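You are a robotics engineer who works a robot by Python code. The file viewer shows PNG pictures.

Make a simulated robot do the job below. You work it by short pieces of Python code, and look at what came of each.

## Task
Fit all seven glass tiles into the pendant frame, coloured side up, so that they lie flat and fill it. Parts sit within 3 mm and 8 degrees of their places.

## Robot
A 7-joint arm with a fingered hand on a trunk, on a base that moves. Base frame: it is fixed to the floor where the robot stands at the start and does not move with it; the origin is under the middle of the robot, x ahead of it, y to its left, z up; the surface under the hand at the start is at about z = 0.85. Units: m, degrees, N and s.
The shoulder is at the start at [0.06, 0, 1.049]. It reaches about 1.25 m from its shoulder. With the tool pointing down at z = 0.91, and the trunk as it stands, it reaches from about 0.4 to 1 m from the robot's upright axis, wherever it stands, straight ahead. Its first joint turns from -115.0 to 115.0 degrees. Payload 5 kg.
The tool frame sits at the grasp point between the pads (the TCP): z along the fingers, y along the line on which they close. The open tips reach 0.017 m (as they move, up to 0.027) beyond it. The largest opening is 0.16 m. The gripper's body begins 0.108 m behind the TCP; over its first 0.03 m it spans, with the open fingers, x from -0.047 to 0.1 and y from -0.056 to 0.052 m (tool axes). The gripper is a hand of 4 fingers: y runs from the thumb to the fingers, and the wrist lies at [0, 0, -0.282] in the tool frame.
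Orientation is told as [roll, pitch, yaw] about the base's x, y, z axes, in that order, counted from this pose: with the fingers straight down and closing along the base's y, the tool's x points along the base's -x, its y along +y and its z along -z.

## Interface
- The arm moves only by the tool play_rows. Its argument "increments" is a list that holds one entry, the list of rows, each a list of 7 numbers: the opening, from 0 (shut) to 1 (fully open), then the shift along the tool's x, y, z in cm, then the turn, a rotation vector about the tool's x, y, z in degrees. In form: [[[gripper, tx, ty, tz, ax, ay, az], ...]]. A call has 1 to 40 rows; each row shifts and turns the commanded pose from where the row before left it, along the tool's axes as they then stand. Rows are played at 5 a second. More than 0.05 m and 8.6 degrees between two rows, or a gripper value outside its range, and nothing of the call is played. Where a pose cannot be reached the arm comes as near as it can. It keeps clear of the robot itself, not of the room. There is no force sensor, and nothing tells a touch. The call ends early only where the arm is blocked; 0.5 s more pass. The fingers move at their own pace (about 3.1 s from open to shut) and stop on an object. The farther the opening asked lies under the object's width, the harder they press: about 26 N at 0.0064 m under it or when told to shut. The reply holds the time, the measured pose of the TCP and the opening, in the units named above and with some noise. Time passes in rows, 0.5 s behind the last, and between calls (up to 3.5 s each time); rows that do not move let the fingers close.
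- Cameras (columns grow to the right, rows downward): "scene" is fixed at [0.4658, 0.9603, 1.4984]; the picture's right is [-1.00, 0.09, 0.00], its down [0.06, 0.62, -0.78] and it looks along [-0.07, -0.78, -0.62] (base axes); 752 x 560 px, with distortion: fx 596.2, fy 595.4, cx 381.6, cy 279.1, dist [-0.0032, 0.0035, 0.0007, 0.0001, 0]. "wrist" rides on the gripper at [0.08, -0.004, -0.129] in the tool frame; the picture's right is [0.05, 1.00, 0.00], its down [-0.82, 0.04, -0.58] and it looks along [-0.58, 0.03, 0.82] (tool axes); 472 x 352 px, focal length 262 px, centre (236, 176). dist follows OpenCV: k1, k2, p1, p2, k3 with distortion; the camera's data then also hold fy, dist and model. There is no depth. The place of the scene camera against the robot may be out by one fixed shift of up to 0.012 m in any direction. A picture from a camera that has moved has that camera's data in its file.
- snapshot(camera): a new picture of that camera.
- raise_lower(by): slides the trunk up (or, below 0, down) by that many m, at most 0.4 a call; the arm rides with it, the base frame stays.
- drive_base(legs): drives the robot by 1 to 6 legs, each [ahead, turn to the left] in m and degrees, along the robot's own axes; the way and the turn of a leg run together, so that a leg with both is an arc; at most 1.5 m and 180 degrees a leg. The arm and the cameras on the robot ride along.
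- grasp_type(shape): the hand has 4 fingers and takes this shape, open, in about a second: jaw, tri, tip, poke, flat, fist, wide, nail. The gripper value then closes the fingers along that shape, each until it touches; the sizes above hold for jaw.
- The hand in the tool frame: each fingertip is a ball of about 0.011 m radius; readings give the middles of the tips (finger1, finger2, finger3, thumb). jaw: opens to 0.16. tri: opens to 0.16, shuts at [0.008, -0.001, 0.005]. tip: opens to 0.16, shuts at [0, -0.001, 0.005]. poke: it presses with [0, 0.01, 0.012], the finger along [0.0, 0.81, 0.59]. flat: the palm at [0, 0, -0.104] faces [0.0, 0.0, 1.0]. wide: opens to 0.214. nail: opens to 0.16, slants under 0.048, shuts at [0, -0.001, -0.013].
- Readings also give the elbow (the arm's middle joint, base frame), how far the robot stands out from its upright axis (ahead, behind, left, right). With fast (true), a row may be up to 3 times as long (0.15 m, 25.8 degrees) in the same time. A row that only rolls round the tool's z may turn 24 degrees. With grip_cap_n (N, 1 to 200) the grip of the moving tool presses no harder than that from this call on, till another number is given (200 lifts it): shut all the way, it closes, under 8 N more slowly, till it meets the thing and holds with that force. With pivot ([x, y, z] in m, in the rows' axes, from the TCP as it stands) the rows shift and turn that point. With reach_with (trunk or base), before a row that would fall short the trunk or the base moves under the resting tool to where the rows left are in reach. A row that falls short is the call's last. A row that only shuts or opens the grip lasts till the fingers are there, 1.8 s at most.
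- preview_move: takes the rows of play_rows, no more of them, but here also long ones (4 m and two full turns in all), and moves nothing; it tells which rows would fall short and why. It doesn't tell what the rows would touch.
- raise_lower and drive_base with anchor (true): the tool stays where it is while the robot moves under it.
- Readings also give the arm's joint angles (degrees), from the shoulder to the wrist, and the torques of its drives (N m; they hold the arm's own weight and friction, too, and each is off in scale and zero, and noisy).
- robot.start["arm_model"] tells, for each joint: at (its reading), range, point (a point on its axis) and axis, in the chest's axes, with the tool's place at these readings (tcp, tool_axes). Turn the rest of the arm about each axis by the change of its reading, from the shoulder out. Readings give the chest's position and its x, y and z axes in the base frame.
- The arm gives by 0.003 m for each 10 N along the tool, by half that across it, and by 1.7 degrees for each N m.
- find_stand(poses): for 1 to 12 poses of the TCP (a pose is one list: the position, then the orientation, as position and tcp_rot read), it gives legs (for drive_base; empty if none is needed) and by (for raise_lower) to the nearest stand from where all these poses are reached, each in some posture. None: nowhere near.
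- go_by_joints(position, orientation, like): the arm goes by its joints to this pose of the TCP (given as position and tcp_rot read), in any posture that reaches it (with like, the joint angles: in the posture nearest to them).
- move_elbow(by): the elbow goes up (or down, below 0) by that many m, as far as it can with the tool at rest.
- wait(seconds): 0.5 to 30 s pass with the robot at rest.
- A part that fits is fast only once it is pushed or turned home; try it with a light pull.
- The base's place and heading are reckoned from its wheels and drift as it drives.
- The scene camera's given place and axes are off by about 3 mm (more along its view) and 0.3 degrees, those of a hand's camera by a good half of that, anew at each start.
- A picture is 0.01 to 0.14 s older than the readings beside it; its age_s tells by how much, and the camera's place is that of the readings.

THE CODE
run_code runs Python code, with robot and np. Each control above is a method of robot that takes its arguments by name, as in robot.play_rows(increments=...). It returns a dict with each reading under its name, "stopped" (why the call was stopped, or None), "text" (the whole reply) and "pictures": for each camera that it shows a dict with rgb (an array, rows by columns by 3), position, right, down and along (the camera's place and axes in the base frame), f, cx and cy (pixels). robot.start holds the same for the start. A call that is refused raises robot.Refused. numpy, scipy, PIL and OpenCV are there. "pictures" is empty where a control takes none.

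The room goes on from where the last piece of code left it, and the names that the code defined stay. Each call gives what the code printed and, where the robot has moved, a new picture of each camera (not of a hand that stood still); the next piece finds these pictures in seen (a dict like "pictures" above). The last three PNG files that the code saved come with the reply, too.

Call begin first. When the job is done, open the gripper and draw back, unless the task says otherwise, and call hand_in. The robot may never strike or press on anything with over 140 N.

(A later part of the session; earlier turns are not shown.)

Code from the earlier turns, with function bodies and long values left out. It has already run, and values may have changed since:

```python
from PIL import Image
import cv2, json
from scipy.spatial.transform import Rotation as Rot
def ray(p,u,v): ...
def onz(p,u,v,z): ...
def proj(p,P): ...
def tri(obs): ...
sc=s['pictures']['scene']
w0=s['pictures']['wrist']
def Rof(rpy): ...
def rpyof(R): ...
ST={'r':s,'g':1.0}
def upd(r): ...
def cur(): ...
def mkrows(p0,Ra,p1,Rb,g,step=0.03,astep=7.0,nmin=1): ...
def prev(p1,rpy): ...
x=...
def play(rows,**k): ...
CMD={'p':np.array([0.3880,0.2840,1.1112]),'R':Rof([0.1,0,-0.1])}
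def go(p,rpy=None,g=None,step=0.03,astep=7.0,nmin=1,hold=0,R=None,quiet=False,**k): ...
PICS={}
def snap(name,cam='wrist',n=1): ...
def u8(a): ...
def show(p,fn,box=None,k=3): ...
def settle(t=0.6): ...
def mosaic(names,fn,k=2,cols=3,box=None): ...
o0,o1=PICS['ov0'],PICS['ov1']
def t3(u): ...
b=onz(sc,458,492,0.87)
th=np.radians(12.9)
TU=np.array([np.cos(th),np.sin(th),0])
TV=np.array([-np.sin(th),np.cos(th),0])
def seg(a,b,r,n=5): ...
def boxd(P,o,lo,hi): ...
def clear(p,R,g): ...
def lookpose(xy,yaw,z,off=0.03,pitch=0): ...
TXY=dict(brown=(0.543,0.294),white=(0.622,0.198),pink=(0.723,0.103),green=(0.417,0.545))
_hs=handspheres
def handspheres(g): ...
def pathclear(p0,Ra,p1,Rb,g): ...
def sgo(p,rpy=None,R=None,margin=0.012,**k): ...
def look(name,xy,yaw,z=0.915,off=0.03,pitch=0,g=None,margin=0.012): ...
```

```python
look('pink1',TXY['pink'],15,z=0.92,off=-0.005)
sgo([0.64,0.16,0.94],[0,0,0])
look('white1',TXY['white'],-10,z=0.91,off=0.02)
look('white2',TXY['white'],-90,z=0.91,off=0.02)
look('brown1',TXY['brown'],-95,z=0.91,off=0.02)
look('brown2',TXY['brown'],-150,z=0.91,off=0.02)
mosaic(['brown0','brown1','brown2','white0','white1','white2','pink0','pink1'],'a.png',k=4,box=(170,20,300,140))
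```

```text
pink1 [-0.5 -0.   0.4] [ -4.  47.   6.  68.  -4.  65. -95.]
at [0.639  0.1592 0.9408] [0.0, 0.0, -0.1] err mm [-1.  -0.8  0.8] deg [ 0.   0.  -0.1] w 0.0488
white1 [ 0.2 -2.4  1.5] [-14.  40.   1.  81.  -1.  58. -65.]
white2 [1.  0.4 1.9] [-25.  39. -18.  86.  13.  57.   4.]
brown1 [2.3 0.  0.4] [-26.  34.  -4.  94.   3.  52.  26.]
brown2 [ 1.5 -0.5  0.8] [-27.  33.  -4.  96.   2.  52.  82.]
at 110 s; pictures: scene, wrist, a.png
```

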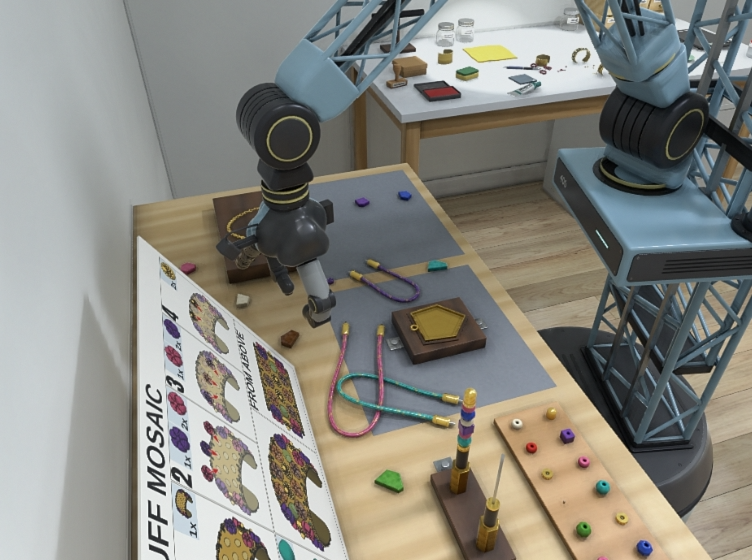

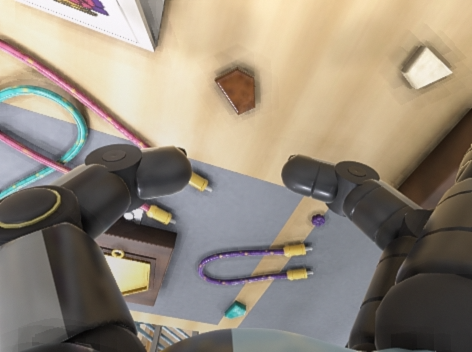

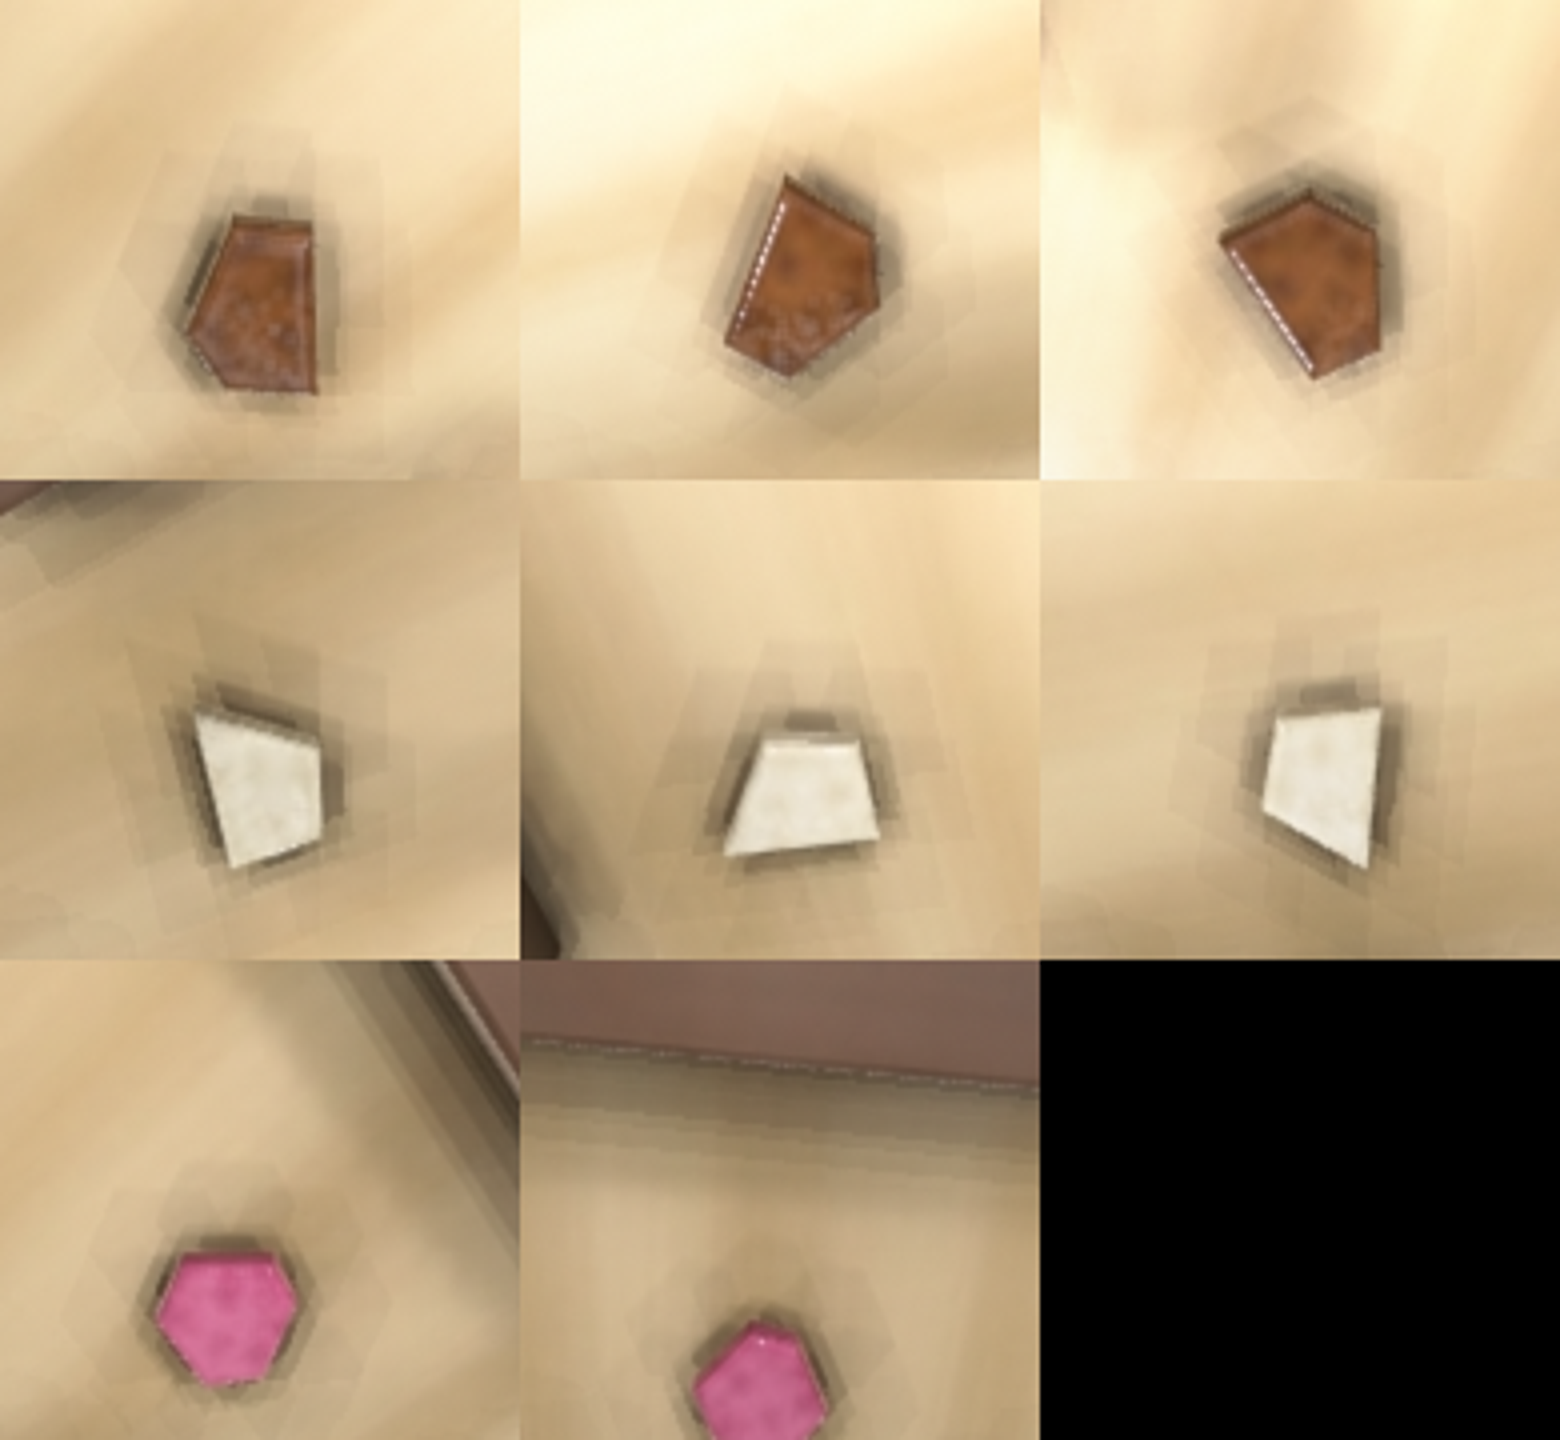

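```python
sgo([0.47,0.27,0.96],[0,0,-100])
sgo([0.42,0.3,0.96],[0,0,0])
sgo([0.39,0.40,0.96],[0,0,90],hold=3);settle()
p=snap('green_far',n=3);show(p,'a.png')
for yaw in (-90,0,20,40,60,90,100,120):
    best=[]
    for z in (0.92,0.94,0.96):
      for off in (-0.04,-0.02,0,0.02):
        for pitch in (-15,0,15):
          for dy in (-0.04,-0.02,0,0.02):
            P,R=lookpose(TXY['green'],yaw,z,off,pitch);P=P+dy*R[:,1]
            c=clear(P,R,0.3)
            cam=P+R@np.array([0.08,-0.004,-0.129])
            if c[0]>0.02: best.append((round(np.linalg.norm(cam-np.array([*TXY['green'],0.86])),3),z,off,pitch,dy,round(c[0],3),c[1]))
    print(yaw,sorted(best)[:2])
```

```text
at [0.4694 0.2705 0.961 ] [0.2, 0.0, -99.9] err mm [-0.6  0.5  1. ] deg [-0.03 -0.2   0.1 ] w 0.0488
at [0.4213 0.2995 0.9607] [0.1, 0.1, 0.1] err mm [ 1.3 -0.5  0.7] deg [0.1 0.1 0.1] w 0.0488
at [0.392  0.4012 0.9618] [-0.3, 0.2, 89.8] err mm [2.  1.2 1.8] deg [-0.2 -0.3 -0.2] w 0.0488
  settled err [2.  1.  1.8] [-0.2 -0.3 -0.3] [-1.9, 32.7, 50.2, 102.8, -29.6, 58.4, -116.2] 1.0484
-90 [(np.float64(0.248), 0.96, 0.02, 15, -0.02, np.float64(0.026), 'post0'), (np.float64(0.25), 0.96, 0.02, 15, -0.04, np.float64(0.025), 'post0')]
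0 [(np.float64(0.203), 0.92, 0.02, 0, -0.04, np.float64(0.028), 'post0'), (np.float64(0.208), 0.92, 0.02, 15, -0.02, np.float64(0.023), 'card')]
20 [(np.float64(0.2), 0.92, 0.02, 0, -0.02, np.float64(0.025), 'post1'), (np.float64(0.203), 0.92, 0.02, 0, -0.04, np.float64(0.029), 'post0')]
40 []
60 []
90 [(np.float64(0.223), 0.92, -0.04, -15, 0, np.float64(0.029), 'post0'), (np.float64(0.223), 0.92, -0.04, -15, 0.02, np.float64(0.035), 'post0')]
100 [(np.float64(0.21), 0.92, -0.02, -15, 0, np.float64(0.024), 'post0'), (np.float64(0.21), 0.92, -0.02, -15, 0.02, np.float64(0.03), 'post0')]
120 [(np.float64(0.198), 0.92, 0, -15, 0, np.float64(0.031), 'post0'), (np.float64(0.198), 0.92, 0, -15, 0.02, np.float64(0.028), 'post0')]
at 120 s; pictures: scene, wrist, a.png
```

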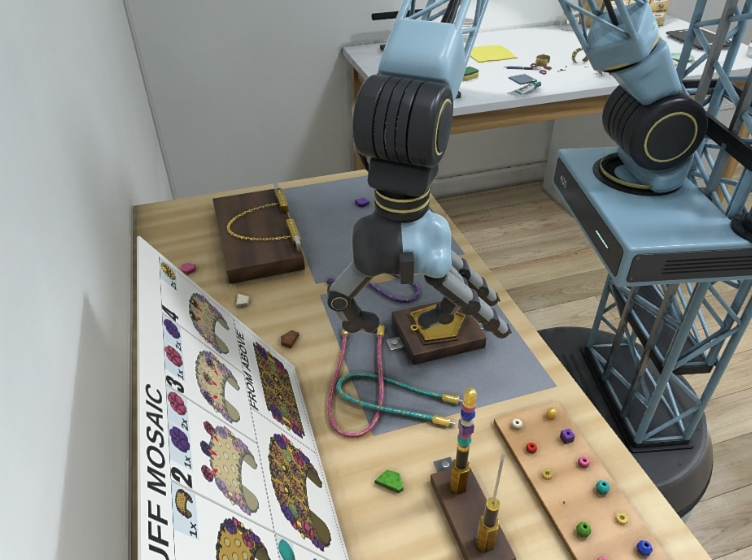

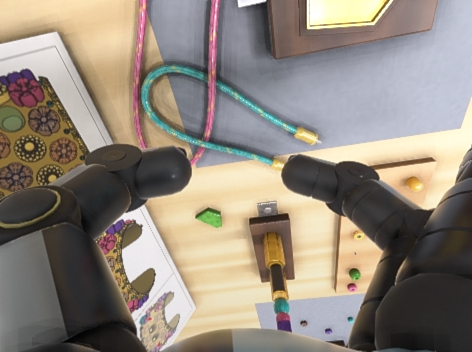

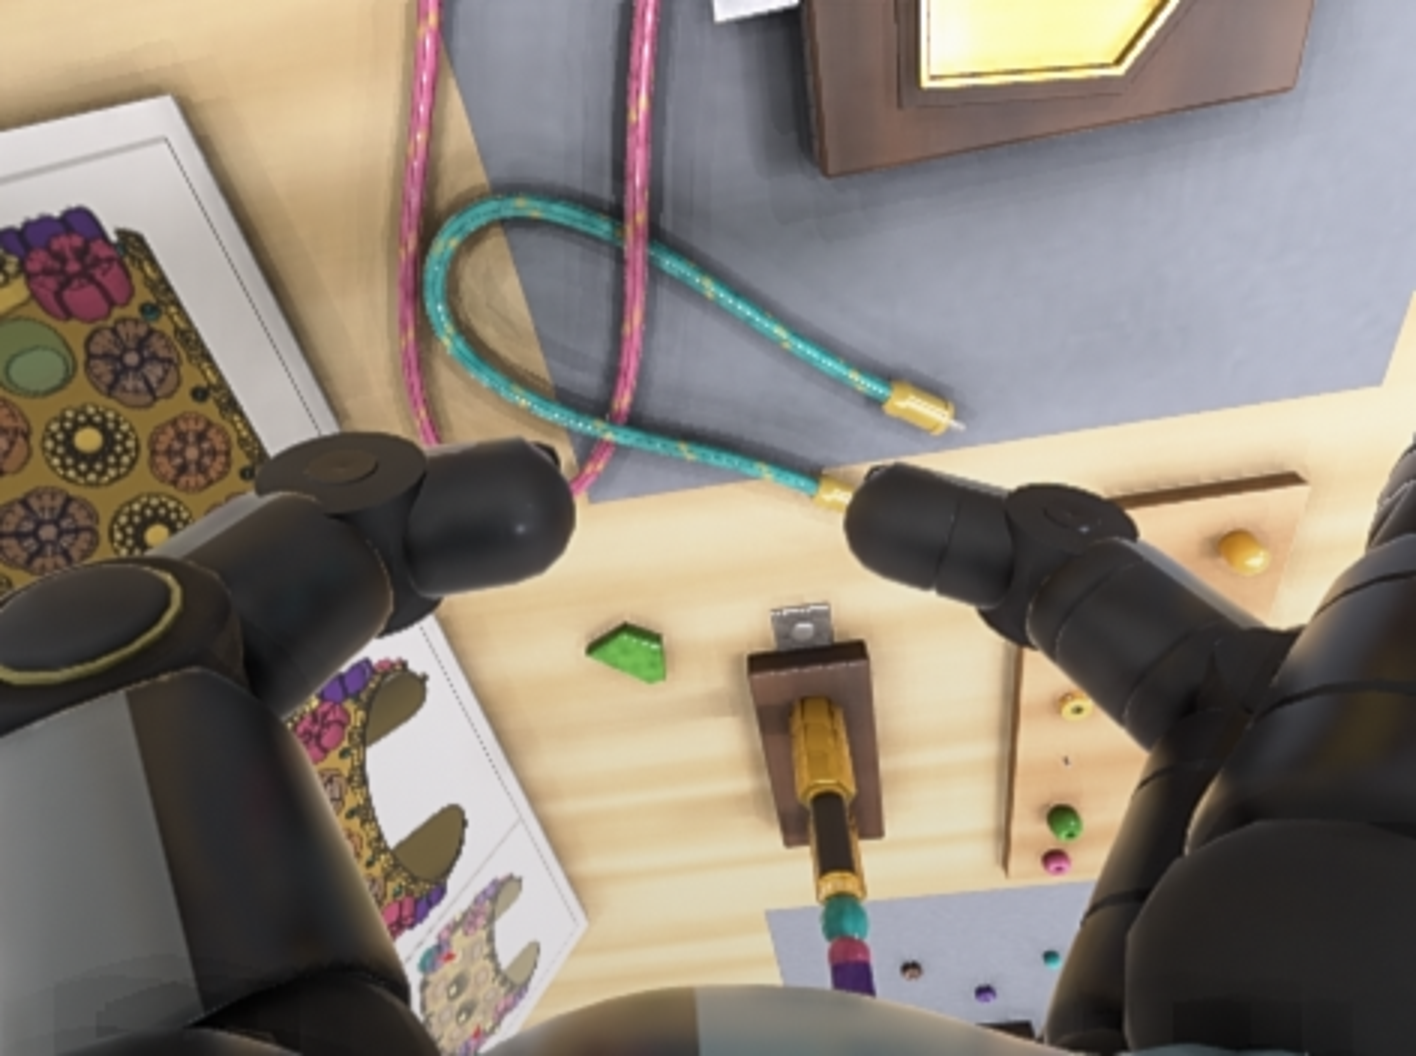

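```python
gf=PICS['green_far']
print('teal bead',tri([(gf,t3(845),t3(917)),(sc,929/2-.25,882/2-.25)]))
print('collar',tri([(gf,t3(828),t3(790)),(sc,921/2-.25,935/2-.25)]))
print('postbase corners',tri([(gf,t3(750),t3(672)),(sc,863/2-.25,950/2-.25),(o1,t3(1058),t3(360))]), onz(gf,t3(868),t3(660),0.872),onz(gf,t3(787),t3(847),0.872),onz(gf,t3(884),t3(838),0.872))
b=tri([(gf,t3(845),t3(917)),(sc,929/2-.25,882/2-.25)])
for z in (1.0,1.02,1.04,1.05): print(z,proj(sc,[b[0],b[1],z]))
print('green',tri([(gf,t3(633),t3(655)),(o1,t3(978),t3(396))]))
print(onz(gf,t3(170),t3(96),0.855),onz(gf,t3(587),t3(925),0.855))
```

```text
teal bead [0.3394272  0.56834297 0.95368336]
collar [0.3394145  0.56867426 0.90487194]
postbase corners [0.36701451 0.54737842 0.86078768] [0.32408194 0.53314177 0.872     ] [0.34219588 0.65635507 0.872     ] [0.29777137 0.64688524 0.872     ]
1.0 [[468.29605817 413.48194661]]
1.02 [[470.05539936 400.95946797]]
1.04 [[471.88750832 387.91820691]]
1.05 [[472.83226765 381.19287615]]
green [0.41573278 0.54964607 0.85575714]
[0.53570849 0.3548161  0.855     ] [0.44285402 0.76305202 0.855     ]
at 120 s; pictures: none, as the robot has not moved
```

```python
def clear(p,R,g,skip=()):
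    S=handspheres(g);P=S[:,:3]@R.T+p;r=S[:,3];D={}
    o=np.array([0.535,0.354,0.852]);u=(P-o)@TU;v=(P-o)@TV;z=P[:,2]-0.852
    n=np.array([-0.265,0.153]);n/=np.linalg.norm(n)
    d1=np.maximum(u*n[0]+z*n[1],z-0.268);d2=np.maximum(-v,v-0.42)
    D['card']=np.hypot(np.maximum(d1,0),np.maximum(d2,0))+np.minimum(np.maximum(d1,d2),0)
    D['wall']=-(P-np.array([0.754,0.397,0]))@TU
    for i,(c,h) in enumerate([((0.3394,0.5685),1.045),((0.323,0.64),1.02)]):
        D['post%d'%i]=np.hypot(np.maximum(np.hypot(P[:,0]-c[0],P[:,1]-c[1])-0.011,0),np.maximum(P[:,2]-h,0))
    D['postbase']=boxd(P,np.array([0.3394,0.5685,0]),(-0.025,-0.03,0),(0.025,0.1,0.868))
    D['nblock']=boxd(P,np.array([0.651,0.147,0]),(-0.134,-0.27,0),(0,0,0.877))
    D['clasp']=boxd(P,np.array([0.535,0.110,0]),(-0.012,-0.22,0),(0.01,0.0,0.902))
    D['fblock']=boxd(P,np.array([0.322,0.298,0]),(-0.06,-0.055,0),(0.06,0.055,0.882))
    m={k:(d-r).min() for k,d in D.items() if k not in skip};k=min(m,key=m.get)
    return float(m[k]),k
TXY['green']=(0.416,0.547)
P,R=lookpose(TXY['green'],115,0.92,0,-15)
sgo(P+[0.01,-0.09,0.01],R=R)
look('green0',TXY['green'],115,z=0.92,off=0,pitch=-15,margin=0.02)
sgo(P+[0.0,-0.14,0.03],R=R)
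sgo([0.41,0.38,0.95],[0,0,50])
sgo([0.42,0.38,0.95],[0,0,12])
sgo([0.43,0.52,0.92],[0,0,12],step=0.015,hold=3,margin=0.02);settle();snap('green1',n=3)
mosaic(['green0','green1'],'a.png',k=2,cols=2)
```

```text
at [0.4259 0.4571 0.93  ] [0.2, -14.7, 114.7] err mm [-0.1  0.1  0. ] deg [-0.35  0.05 -0.25] w 0.0488
green0 [ 0.6  0.9 -0.2] [  -6.   50.   56.   89.  -32.   55. -139.]
at [0.4178 0.4088 0.9503] [-0.2, -15.0, 114.8] err mm [1.8 1.8 0.3] deg [ 0.08 -0.18 -0.25] w 0.0488
at [0.4119 0.381  0.948 ] [0.1, 0.2, 50.0] err mm [ 1.9  1.  -2. ] deg [-0.09  0.21 -0.  ] w 0.0488
at [0.42   0.3809 0.9503] [-0.2, 0.0, 11.6] err mm [0.  0.9 0.3] deg [-0.2  -0.04 -0.4 ] w 0.0488
Traceback (most recent call last):
  File "code17", line 24, in <module>
    sgo([0.43,0.52,0.92],[0,0,12],step=0.015,hold=3,margin=0.02);settle();snap('green1',n=3)
    ~~~^^^^^^^^^^^^^^^^^^^^^^^^^^^^^^^^^^^^^^^^^^^^^^^^^^^^^^^^^
  File "code13", line 12, in sgo
    if c[0]<margin: raise RuntimeError('clearance %s'%(c,))
                    ^^^^^^^^^^^^^^^^^^^^^^^^^^^^^^^^^^^^^^^
RuntimeError: clearance (0.006668854754429876, 'post0')
at 130 s; pictures: scene, wrist
```

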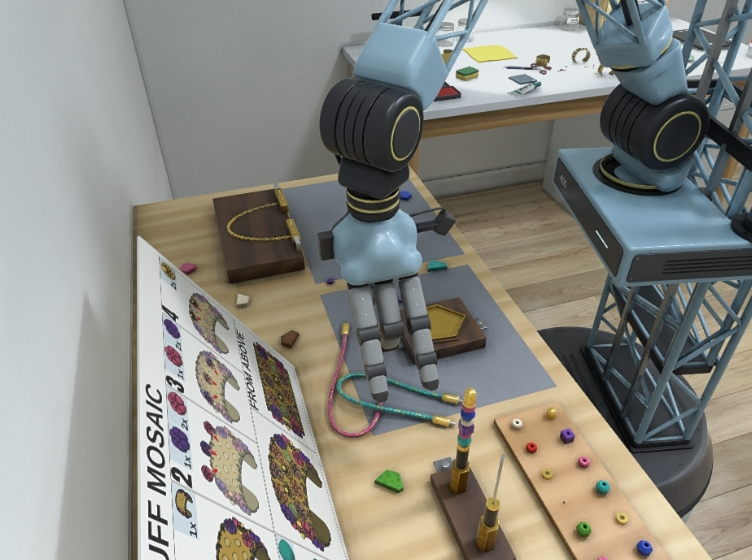

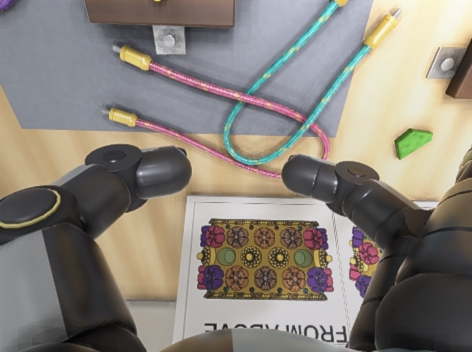

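```python
sgo([0.45,0.39,0.93],[0,0,8],step=0.015)
sgo([0.445,0.47,0.92],[0,0,8],step=0.015,hold=3,margin=0.018);settle();snap('green1',n=3)
mosaic(['green0','green1'],'a.png',k=2,cols=2)
```

```text
at [0.4519 0.39   0.9321] [-0.2, 0.2, 7.8] err mm [1.9 0.  2.1] deg [-0.23  0.17 -0.2 ] w 0.0488
at [0.4466 0.4709 0.9209] [-0.2, 0.1, 7.9] err mm [1.6 0.9 0.9] deg [-0.21  0.07 -0.1 ] w 0.0488
  settled err [1.6 0.9 1. ] [-0.21  0.07 -0.1 ] [-21.5, 38.1, 28.1, 89.7, -20.3, 57.6, -42.5] 1.0484
at 133 s; pictures: scene, wrist, a.png
```

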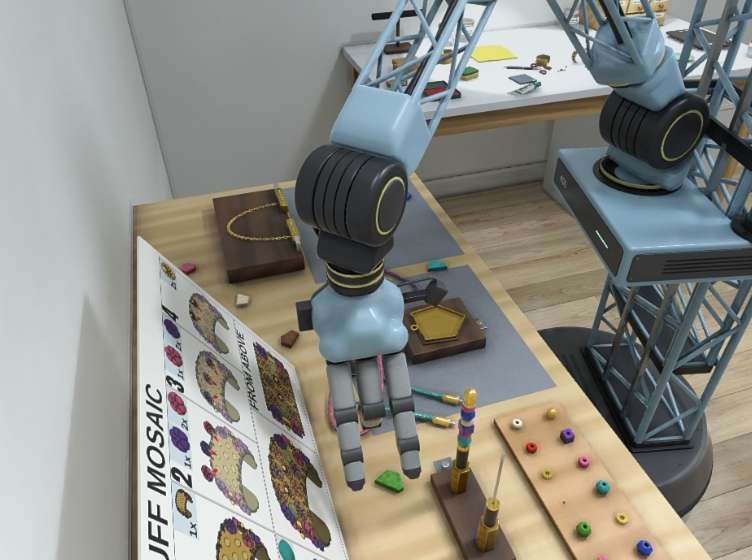

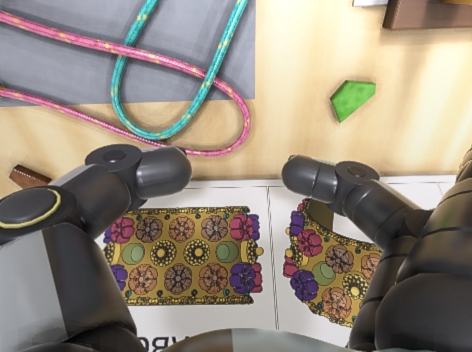

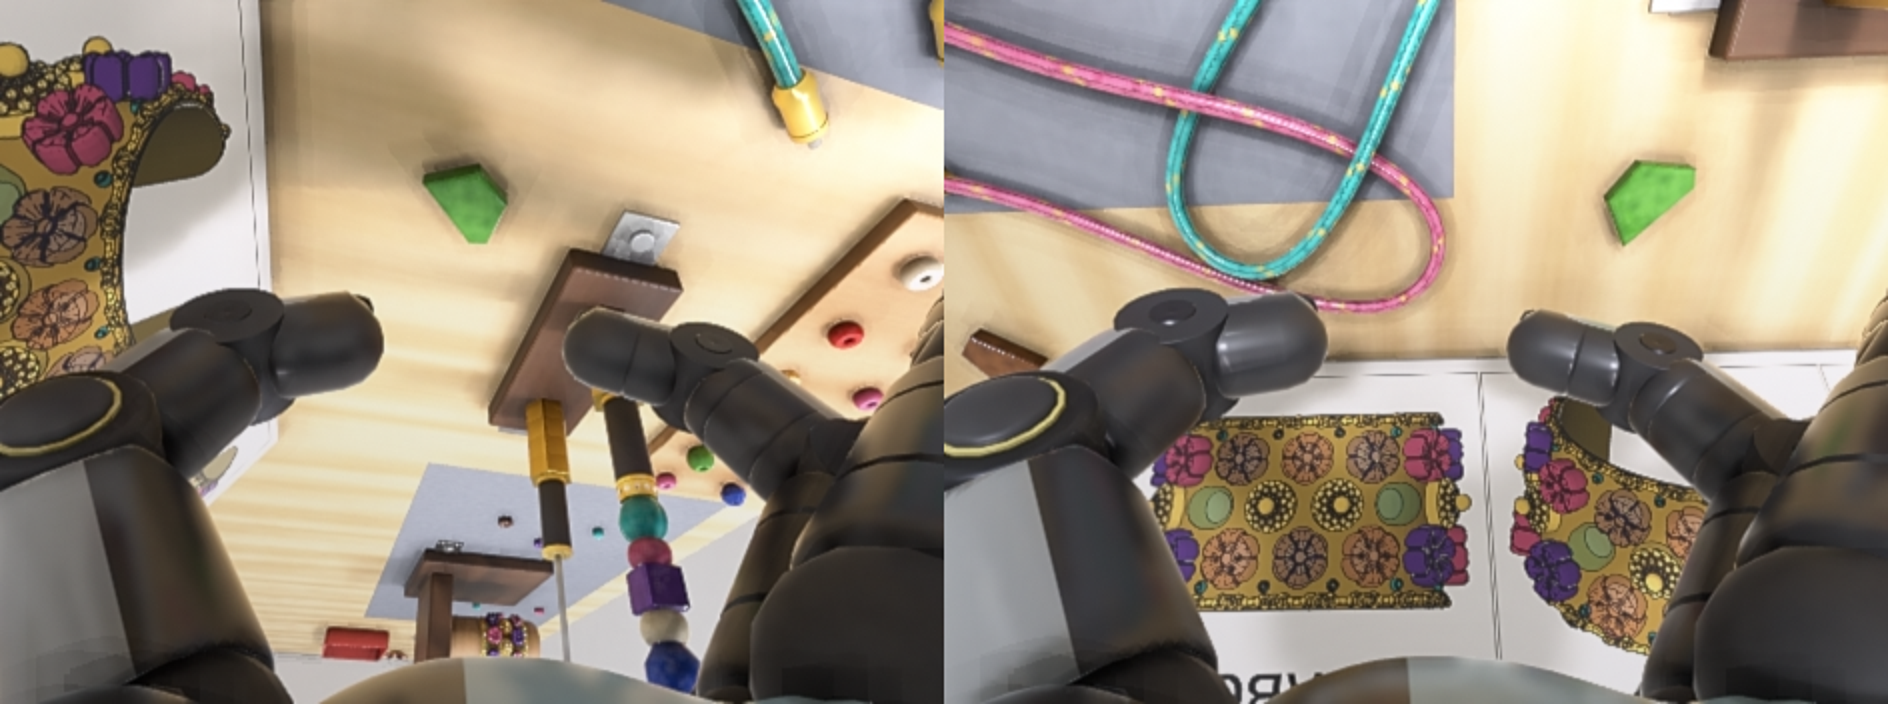

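```python
sgo([0.45,0.38,0.95],[0,0,8],step=0.015)
sgo([0.42,0.25,0.98],[0,0,0])
T=[];Q=[]
for n,p in PICS.items():
    pm,Rm=p['meas'];Rc=np.stack([p['right'],p['down'],p['along']],1)
    T.append(Rm.T@(p['position']-pm));Q.append(Rot.from_matrix(Rm.T@Rc))
T=np.array(T);print(T.mean(0),T.std(0))
Qm=Rot.concatenate(Q).mean();print(Qm.as_matrix().T,np.degrees([(Qm.inv()*q).magnitude() for q in Q]).max())
HE0=(T.mean(0),Qm.as_matrix())
def ortho(p,c,z,half,res=0.0001):
    n=int(round(2*half/res)); a=(np.arange(n)+0.5)*res-half
    X,Y=np.meshgrid(c[0]+a,c[1]-a)
    uv=proj(p,np.stack([X.ravel(),Y.ravel(),np.full(X.size,z)],1)).astype(np.float32)
    return cv2.remap(p['rgb'].astype(np.float32),uv[:,0].reshape(n,n),uv[:,1].reshape(n,n),cv2.INTER_CUBIC)
def grid(ims,fn,cols):
    ims=[u8(i) for i in ims]
    while len(ims)%cols: ims.append(np.zeros_like(ims[0]))
    Image.fromarray(np.vstack([np.hstack(ims[i:i+cols]) for i in range(0,len(ims),cols)])).save(fn)
# ring centre + corners
print(tri([(PICS['f2'],110+303/2,306/2),(PICS['f3'],110+(883-540)/2,257/2),(PICS['f4'],110+(1413-1080)/2,191/2),(PICS['f5'],110+243/2,(803-480)/2),(PICS['f6'],110+(723-540)/2,(774-480)/2)]))
print(tri([(PICS['f2'],110+273/2,79/2),(PICS['f3'],110+(686-540)/2,121/2),(PICS['f4'],110+(1185-1080)/2,231/2),(PICS['f5'],110+386/2,(630-480)/2),(PICS['f6'],110+(938-540)/2,(742-480)/2)]))
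grid([ortho(PICS['f%d'%i],(0.325,0.295),0.878,0.05,0.0002) for i in range(1,7)],'a.png',3)
```

```text
at [0.4507 0.3801 0.9512] [-0.1, 0.1, 7.9] err mm [0.7 0.1 1.2] deg [-0.11  0.09 -0.1 ] w 0.0488
at [0.4198 0.2524 0.9828] [0.3, -0.1, -0.1] err mm [-0.2  2.4  2.8] deg [ 0.3 -0.1 -0.1] w 0.0488
[ 0.08052291 -0.00375808 -0.12848397] [0.00114358 0.00106747 0.00080659]
[[ 5.16539413e-02  9.98665040e-01  9.13107589e-05]
 [-8.15264620e-01  4.22207301e-02 -5.77547409e-01]
 [-5.76780261e-01  2.97581575e-02  8.16357141e-01]] 0.2696502574945624
[0.35719645 0.31184958 0.87521168]
[0.27568299 0.29340112 0.87639096]
at 136 s; pictures: scene, wrist, a.png
```

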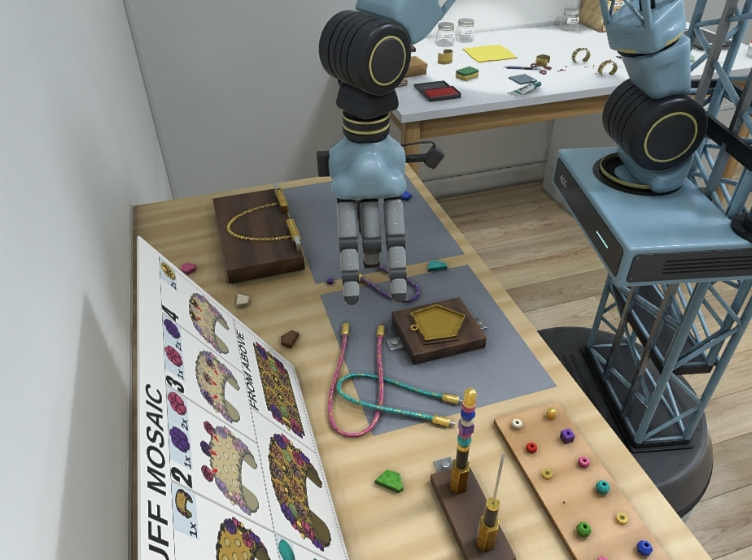

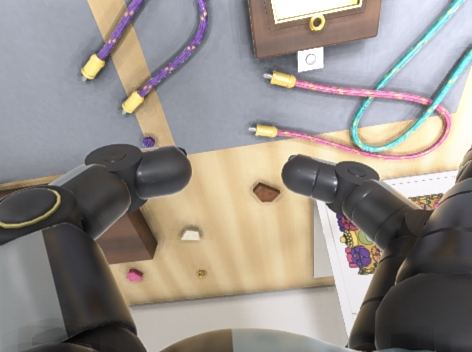

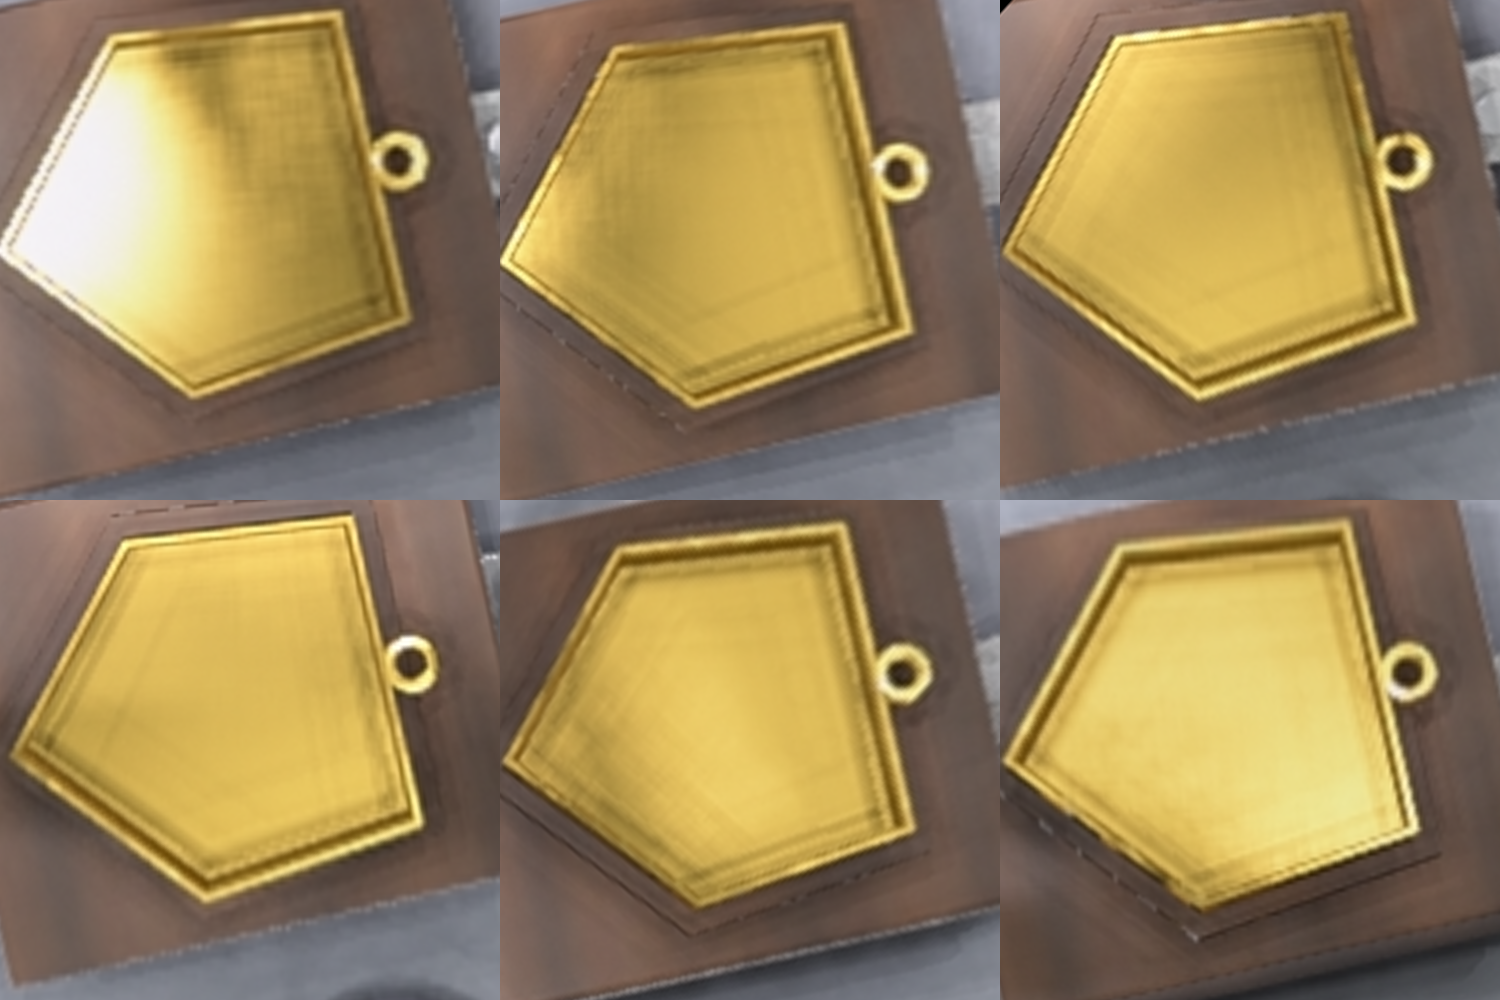

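```python
for n,p in PICS.items():
    if n[0]=='f' or n[:4] in('teal','blue','purp') or n[:2]=='ov':
        if not p.get('shifted'):
            p['cmd']=(p['cmd'][0]+np.array([0.0008,-0.0008,0.0006]),p['cmd'][1]);p['shifted']=True
HE=[HE0[0].copy(),HE0[1].copy()]
def camof(p,he=None,d=None):
    he=he or HE; P,R=p['cmd']
    if d is not None: P=P+d[:3]; R=Rot.from_rotvec(d[3:]).as_matrix()@R
    Rc=R@he[1]
    return dict(position=P+R@he[0],right=Rc[:,0],down=Rc[:,1],along=Rc[:,2],f=p['f'],cx=p['cx']+PP[0],cy=p['cy']+PP[1],rgb=p['rgb'])
PP=[-0.5,-0.5]
TXY.update(teal=(0.288,0.135),blue=(0.318,-0.112),purple=(0.408,-0.092))
names=['teal','blue','purple','brown','white','pink','green']
ims=[]
for n in names:
    im=u8(ortho(camof(PICS[n+'0']),TXY[n],0.857,0.025,0.0001))
    for k in range(0,500,50):
        im[k,::6]=0;im[::6,k]=0
    ims.append(im)
im=u8(ortho(camof(PICS['f2']),(0.32,0.3),0.876,0.05,0.0002))
for k in range(0,500,50): im[k,::6]=0;im[::6,k]=0
grid(ims+[im],'a.png',4)
```

```text
at 136 s; pictures: a.png
```

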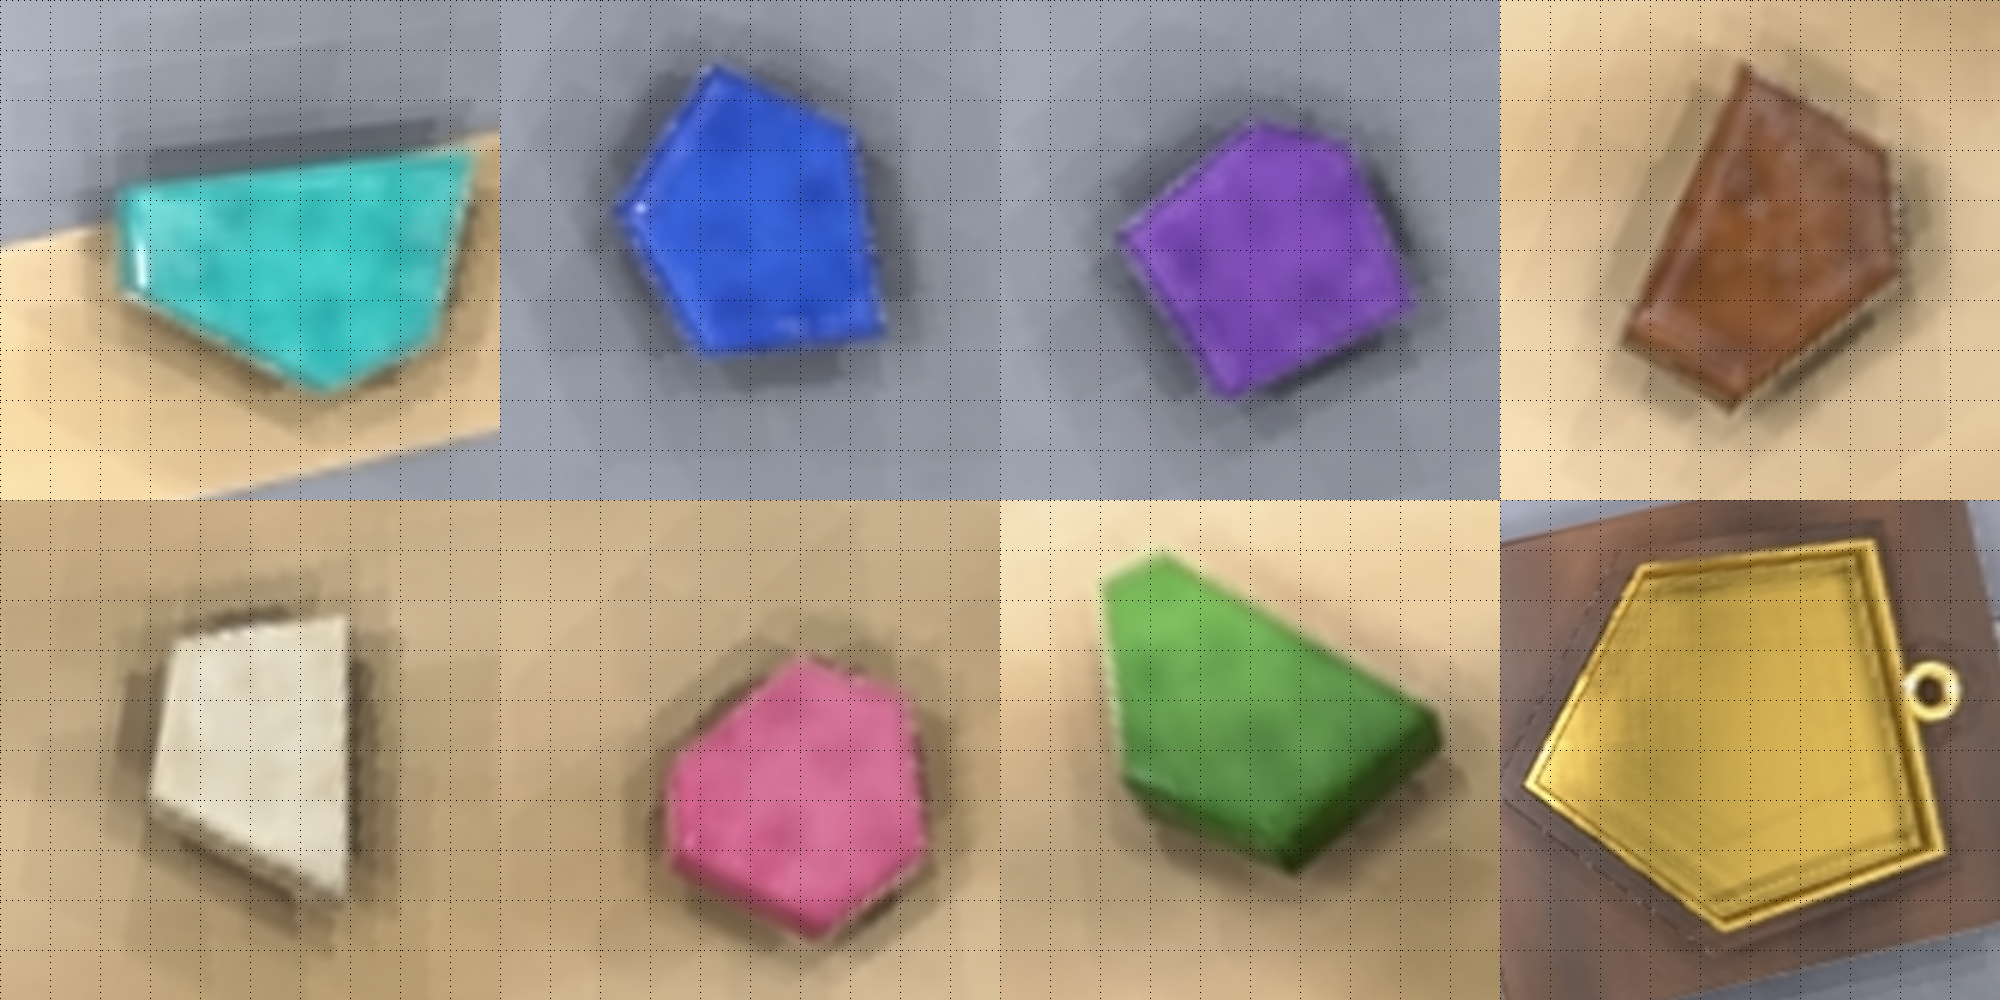

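```python
from scipy.optimize import least_squares
from scipy.ndimage import map_coordinates, gaussian_filter1d
px=dict(teal=[(120,188),(125,292),(328,397),(437,340),(477,150)],
 blue=[(215,63),(118,208),(203,360),(388,335),(357,135)],
 purple=[(255,118),(120,238),(228,398),(418,305),(348,146)],
 brown=[(245,60),(128,335),(235,405),(402,268),(388,150)],
 white=[(175,140),(152,298),(347,398),(350,113)],
 pink=[(300,155),(172,262),(172,355),(320,428),(432,352),(410,195)],
 green=[(165,48),(100,83),(122,275),(285,338),(432,212)])
POLY={n:np.array([[TXY[n][0]+(u-250)*1e-4,TXY[n][1]-(v-250)*1e-4] for u,v in px[n]]) for n in px}
POLY['frame']=np.array([[0.32+(u-250)*2e-4,0.3-(v-250)*2e-4] for u,v in [(141,67),(24,287),(225,433),(445,353),(375,39)]])
def area(P): return 0.5*np.sum(P[:,0]*np.roll(P[:,1],-1)-np.roll(P[:,0],-1)*P[:,1])
def cent(P):
    Q=np.roll(P,-1,0);c=P[:,0]*Q[:,1]-Q[:,0]*P[:,1];return ((P+Q)*c[:,None]).sum(0)/(3*c.sum())
print({n:round(area(P)*1e6) for n,P in POLY.items()})
def sample(im,uv): return np.stack([map_coordinates(im[...,c],[uv[...,1],uv[...,0]],order=1,mode='nearest') for c in range(3)],-1)
def edgepts(cam,P,zt,zb,mode='chroma',rng=3.0,nseg=4,edges=None,toponly=False):
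    out=[];n=len(P)
    for i in (edges if edges is not None else range(n)):
        a,b=P[i],P[(i+1)%n];e=b-a;nr=np.array([e[1],-e[0]])/np.linalg.norm(e)
        facing=(cam['position'][:2]-a)@nr>0
        z=zb if (facing and not toponly) else zt
        A,B=proj(cam,[[*a,z],[*b,z]]);L=np.linalg.norm(B-A)
        if L<6: continue
        t=(B-A)/L;m=np.array([t[1],-t[0]])
        if (proj(cam,[*((a+b)/2+nr*0.001),z])[0]-(A+B)/2)@m<0: m=-m
        mg=min(3.0,L*0.28); ns=int(max(1,min(nseg,(L-2*mg)//3)))
        bd=np.linspace(mg,L-mg,ns+1);o=np.arange(-rng-3,rng+3.01,0.125)
        for j in range(ns):
            ss=np.linspace(bd[j],bd[j+1],max(4,int(2*(bd[j+1]-bd[j]))))
            uv=A+ss[:,None,None]*t+o[None,:,None]*m
            if uv.min()<0 or uv[...,0].max()>cam['rgb'].shape[1]-1 or uv[...,1].max()>cam['rgb'].shape[0]-1: continue
            pr=sample(cam['rgb'],uv).mean(0)
            if mode=='chroma':
                ci=pr[o<-rng].mean(0);co=pr[o>rng-0.5].mean(0);co=co/np.linalg.norm(co)
                w=ci-(ci@co)*co;f=pr@w/np.linalg.norm(w)
            elif mode=='lum': f=pr.mean(1)
            elif mode=='dark': f=-pr.mean(1)
            elif callable(mode): f=mode(pr)
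            gr=-gaussian_filter1d(f,3,order=1);ok=np.abs(o)<=rng
            k=np.argmax(np.where(ok,gr,-1e9))
            wv=np.clip(gr-0.5*gr[k],0,None)*(np.abs(o-o[k])<1.5)
            if wv.sum()<=0: continue
            oo=(wv*o).sum()/wv.sum()
            out.append((i,bool(facing and not toponly),*(A+ss.mean()*t+oo*m)))
    return out
VIEWS={n:[k for k in PICS if k[:-1]==n] for n in names};VIEWS['frame']=['f%d'%i for i in range(7)]
VIEWS['purple']+=['blue0','blue1','blue2'];VIEWS['blue']+=['purple1'];VIEWS['teal']+=['f0'];VIEWS['white']+=['brown2','pink0'];VIEWS['green']+=['green_far']
allv=sorted({v for vs in VIEWS.values() for v in vs})
ZZ=dict(zt=0.857,zb=0.850,ft=0.876,fb=0.874,mat=0.0)
DV={v:np.zeros(6) for v in allv}
def zs(n,Z):
    if n=='frame': return Z['ft'],Z['fb']
    m=Z['mat'] if n in('blue','purple') else 0
    return Z['zt']+m,Z['zb']+m
def linres(cam,P,zt,zb,E):
    i=E[:,0].astype(int);z=np.where(E[:,1]>0,zb,zt)
    A=proj(cam,np.c_[P[i],z]);B=proj(cam,np.c_[P[(i+1)%len(P)],z]);t=B-A;t/=np.linalg.norm(t,axis=1)[:,None]
    d=E[:,2:4]-A;return d[:,0]*t[:,1]-d[:,1]*t[:,0]
objs=names+['frame']
for it,rng in enumerate((4,3,2)):
    OBS={(n,v):np.array(edgepts(camof(PICS[v],d=DV[v]),POLY[n],*zs(n,ZZ),mode='lum' if n in('white',) else ('chroma' if n!='frame' else (lambda pr:pr[:,1]-0.5*pr[:,2])),rng=rng,toponly=n=='white',nseg=4 if n!='frame' else 8)) for n in objs for v in VIEWS[n]}
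    def unpack(x):
        he=[HE0[0]+x[:3]*1e-3,Rot.from_rotvec(x[3:6]*1e-3).as_matrix()@HE0[1]];k=6
        Z=dict(zip(ZZ,x[k:k+5]*1e-3));k+=5;PL={}
        for n in objs: m=POLY[n].size;PL[n]=x[k:k+m].reshape(-1,2)*1e-3;k+=m
        D={v:x[k+6*i:k+6*i+6]*1e-3 for i,v in enumerate(allv)}
        return he,Z,PL,D
    def res(x):
        he,Z,PL,D=unpack(x);C={v:camof(PICS[v],he,D[v]) for v in allv}
        r=[linres(C[v],PL[n],*zs(n,Z),E)/0.3 for (n,v),E in OBS.items() if len(E)]
        r+=[x[:3]/1.5,x[3:6]/3.0,[Z['mat']/0.001]]+[np.r_[D[v][:3]/0.0004,D[v][3:]/0.0015] for v in allv]
        return np.concatenate(r)
    if it==0: x=np.r_[np.zeros(6),np.array(list(ZZ.values()))*1e3,np.concatenate([POLY[n].ravel()*1e3 for n in objs]),np.zeros(6*len(allv))]
    sol=least_squares(res,x,loss='soft_l1',max_nfev=15);x=sol.x
    he,ZZ,POLY,DV=unpack(x);HE[:]=he
    print(it,x[:6].round(2),{k:round(v,4) for k,v in ZZ.items()},np.median(np.abs(sol.fun))*0.3)
print(np.array(list(DV.values())).std(0)*1000)
print({n:round(area(P)*1e6) for n,P in POLY.items()})
```

```text
{'teal': 608, 'blue': 539, 'purple': 490, 'brown': 547, 'white': 415, 'pink': 497, 'green': 554, 'frame': 4480}
0 [ 0.31 -1.06  0.47 -1.47 -0.86  1.59] {'zt': np.float64(0.8559), 'zb': np.float64(0.8502), 'ft': np.float64(0.8767), 'fb': np.float64(0.8762), 'mat': np.float64(-0.0003)} 0.08761989113300106
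1 [ 0.67 -0.85 -0.5  -0.7  -1.68  1.62] {'zt': np.float64(0.8562), 'zb': np.float64(0.8507), 'ft': np.float64(0.8776), 'fb': np.float64(0.877), 'mat': np.float64(0.0001)} 0.09109349163903536
2 [ 0.59 -0.9  -0.54 -0.8  -1.35  1.48] {'zt': np.float64(0.8563), 'zb': np.float64(0.851), 'ft': np.float64(0.8777), 'fb': np.float64(0.877), 'mat': np.float64(-0.0)} 0.08805649400687388
[0.50381795 0.59162241 0.72451006 1.03175616 0.44201446 0.91158518]
{'teal': 583, 'blue': 506, 'purple': 481, 'brown': 496, 'white': 422, 'pink': 470, 'green': 497, 'frame': 4505}
at 136 s; pictures: none, as the robot has not moved
```

```python
def drawpoly(im,P,c,half,res,col=(255,0,0),th=1):
    q=np.c_[(P[:,0]-c[0]+half)/res-0.5,(c[1]+half-P[:,1])/res-0.5]
    cv2.polylines(im,[np.round(q*16).astype(np.int32)],True,col,th,cv2.LINE_AA,4)
def desc(P):
    e=np.roll(P,-1,0)-P;L=np.linalg.norm(e,axis=1)*1000;a=np.degrees(np.arctan2(e[:,1],e[:,0]))
    ang=180-((a-np.roll(a,1))%360)
    return L.round(1),ang.round(1),a.round(1)
ims=[]
for n in names:
    c=cent(POLY[n]);print(n,c.round(4),*desc(POLY[n]))
    for v in VIEWS[n][:3]:
        im=u8(ortho(camof(PICS[v],d=DV[v]),c,ZZ['zt'],0.024,0.00016));drawpoly(im,POLY[n],c,0.024,0.00016);ims.append(im)
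grid(ims,'a.png',6)
c=cent(POLY['frame']);print(c,*desc(POLY['frame']))
def inset(P,d):
    e=np.roll(P,-1,0)-P;nr=np.c_[e[:,1],-e[:,0]]/np.linalg.norm(e,axis=1)[:,None];h=(nr*P).sum(1)-d
    return np.array([np.linalg.solve([nr[i-1],nr[i]],[h[i-1],h[i]]) for i in range(len(P))])
ims=[]
for v in VIEWS['frame'][1:]:
    im=u8(ortho(camof(PICS[v],d=DV[v]),c,ZZ['ft'],0.048,0.00016));drawpoly(im,POLY['frame'],c,0.048,0.00016);ims.append(im)
grid(ims,'b.png',3)
for v in allv: print(v,(DV[v]*1000).round(1))
```

```text
teal [0.2934 0.1338] [10.  22.6 11.6 19.7 34.9] [ 97.5 116.1 127.9 127.4  71.2] [ -91.5  -27.6   24.5   77.2 -174. ]
blue [ 0.3201 -0.1108] [16.9 16.9 17.6 20.7 15.1] [ 96.7 117.8 113.3  87.6 124.7] [-122.7  -60.5    6.2   98.7  154. ]
purple [ 0.4109 -0.0929] [17.4 19.2 21.2 17.7  9.3] [125.7  98.8  96.   92.8 126.7] [-139.2  -58.    26.   113.2  166.5]
brown [0.5461 0.2953] [28.9 11.9 20.4 12.5 15. ] [ 82.8  98.7 109.2 121.4 127.9] [-114.   -32.7   38.1   96.7  148.8]
white [0.6249 0.1988] [15.9 22.5 28.7 17.9] [107.4 108.5  63.   81.2] [ -99.1  -27.6   89.4 -171.8]
pink [0.7286 0.1   ] [19.7 17.5 16.6  1.6 16.2 11.6] [122.   91.2 108.7 164.1 119.6 114.4] [-139.3  -50.5   20.8   36.6   97.   162.6]
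green [0.4136 0.5528] [21.3 25.  15.2 18.6 14.5] [175.4  56.8 113.5 122.2  72.2] [152.8 -84.  -17.5  40.3 148.2]
[0.32013133 0.30299046] [49.7 49.7 47.1 64.8 47.1] [124.1  98.8 124.   96.5  96.5] [-117.8  -36.7   19.3  102.8 -173.7]
blue0 [ 1.  -0.7 -0.  -0.4 -0.2 -0.4]
blue1 [ 0.2  0.5 -0.9  0.2 -0.4 -3.8]
blue2 [-0.3 -0.1  0.2 -0.1 -0.1  0.2]
brown0 [ 0.3  0.9 -0.9  0.4 -0.1 -0. ]
brown1 [-0.  -0.5  0.8 -0.1 -0.   0. ]
brown2 [-0.6  0.3 -0.2  0.6  1.4  0.2]
f0 [-0.2  0.1 -2.9  5.1 -0.2 -0.2]
f1 [-0.2 -0.7 -0.3 -0.4  0.3  0.6]
f2 [ 0.7  0.5  0.8  0.3 -0.2 -0.4]
f3 [ 0.1  0.1 -0.2  0.4 -0.1 -0.4]
f4 [-0.4  0.6  0.2  0.1  0.5  0.2]
f5 [ 0.4 -0.3  0.1 -0.5 -0.6  0.1]
f6 [ 0.   0.4 -0.6 -0.3 -0.  -0.1]
green0 [-0.  -1.4  0.1 -0.3  0.1  0.1]
green1 [-0.6  0.6 -0.4 -0.   0.3  0.2]
green_far [ 0.7  0.   0.2  0.6 -0.6 -0.9]
pink0 [-0.9  0.5  1.4  1.1  1.1  1.3]
pink1 [-0.6 -0.3 -0.1 -0.2  0.3 -0. ]
purple0 [ 0.3  0.5  0.2  0.2 -0.2 -0. ]
purple1 [-0.1  0.1  0.   0.1  0.4  2.2]
purple2 [-1.2 -0.3  0.  -0.3  0.5 -0.1]
teal0 [-0.4  0.4 -0.1  0.3  0.2 -0.1]
teal1 [ 0.3 -1.3  0.4 -0.2 -0.2 -0.1]
teal2 [-0.  -1.  -0.  -0.4 -0.   0. ]
white0 [ 0.7 -0.   0.1 -0.1 -0.3  0.1]
white1 [ 0.2 -0.8 -0.  -0.3 -0.2  0.2]
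white2 [ 0.4 -0.   0.2  0.  -0.2 -0.2]
at 136 s; pictures: a.png, b.png
```

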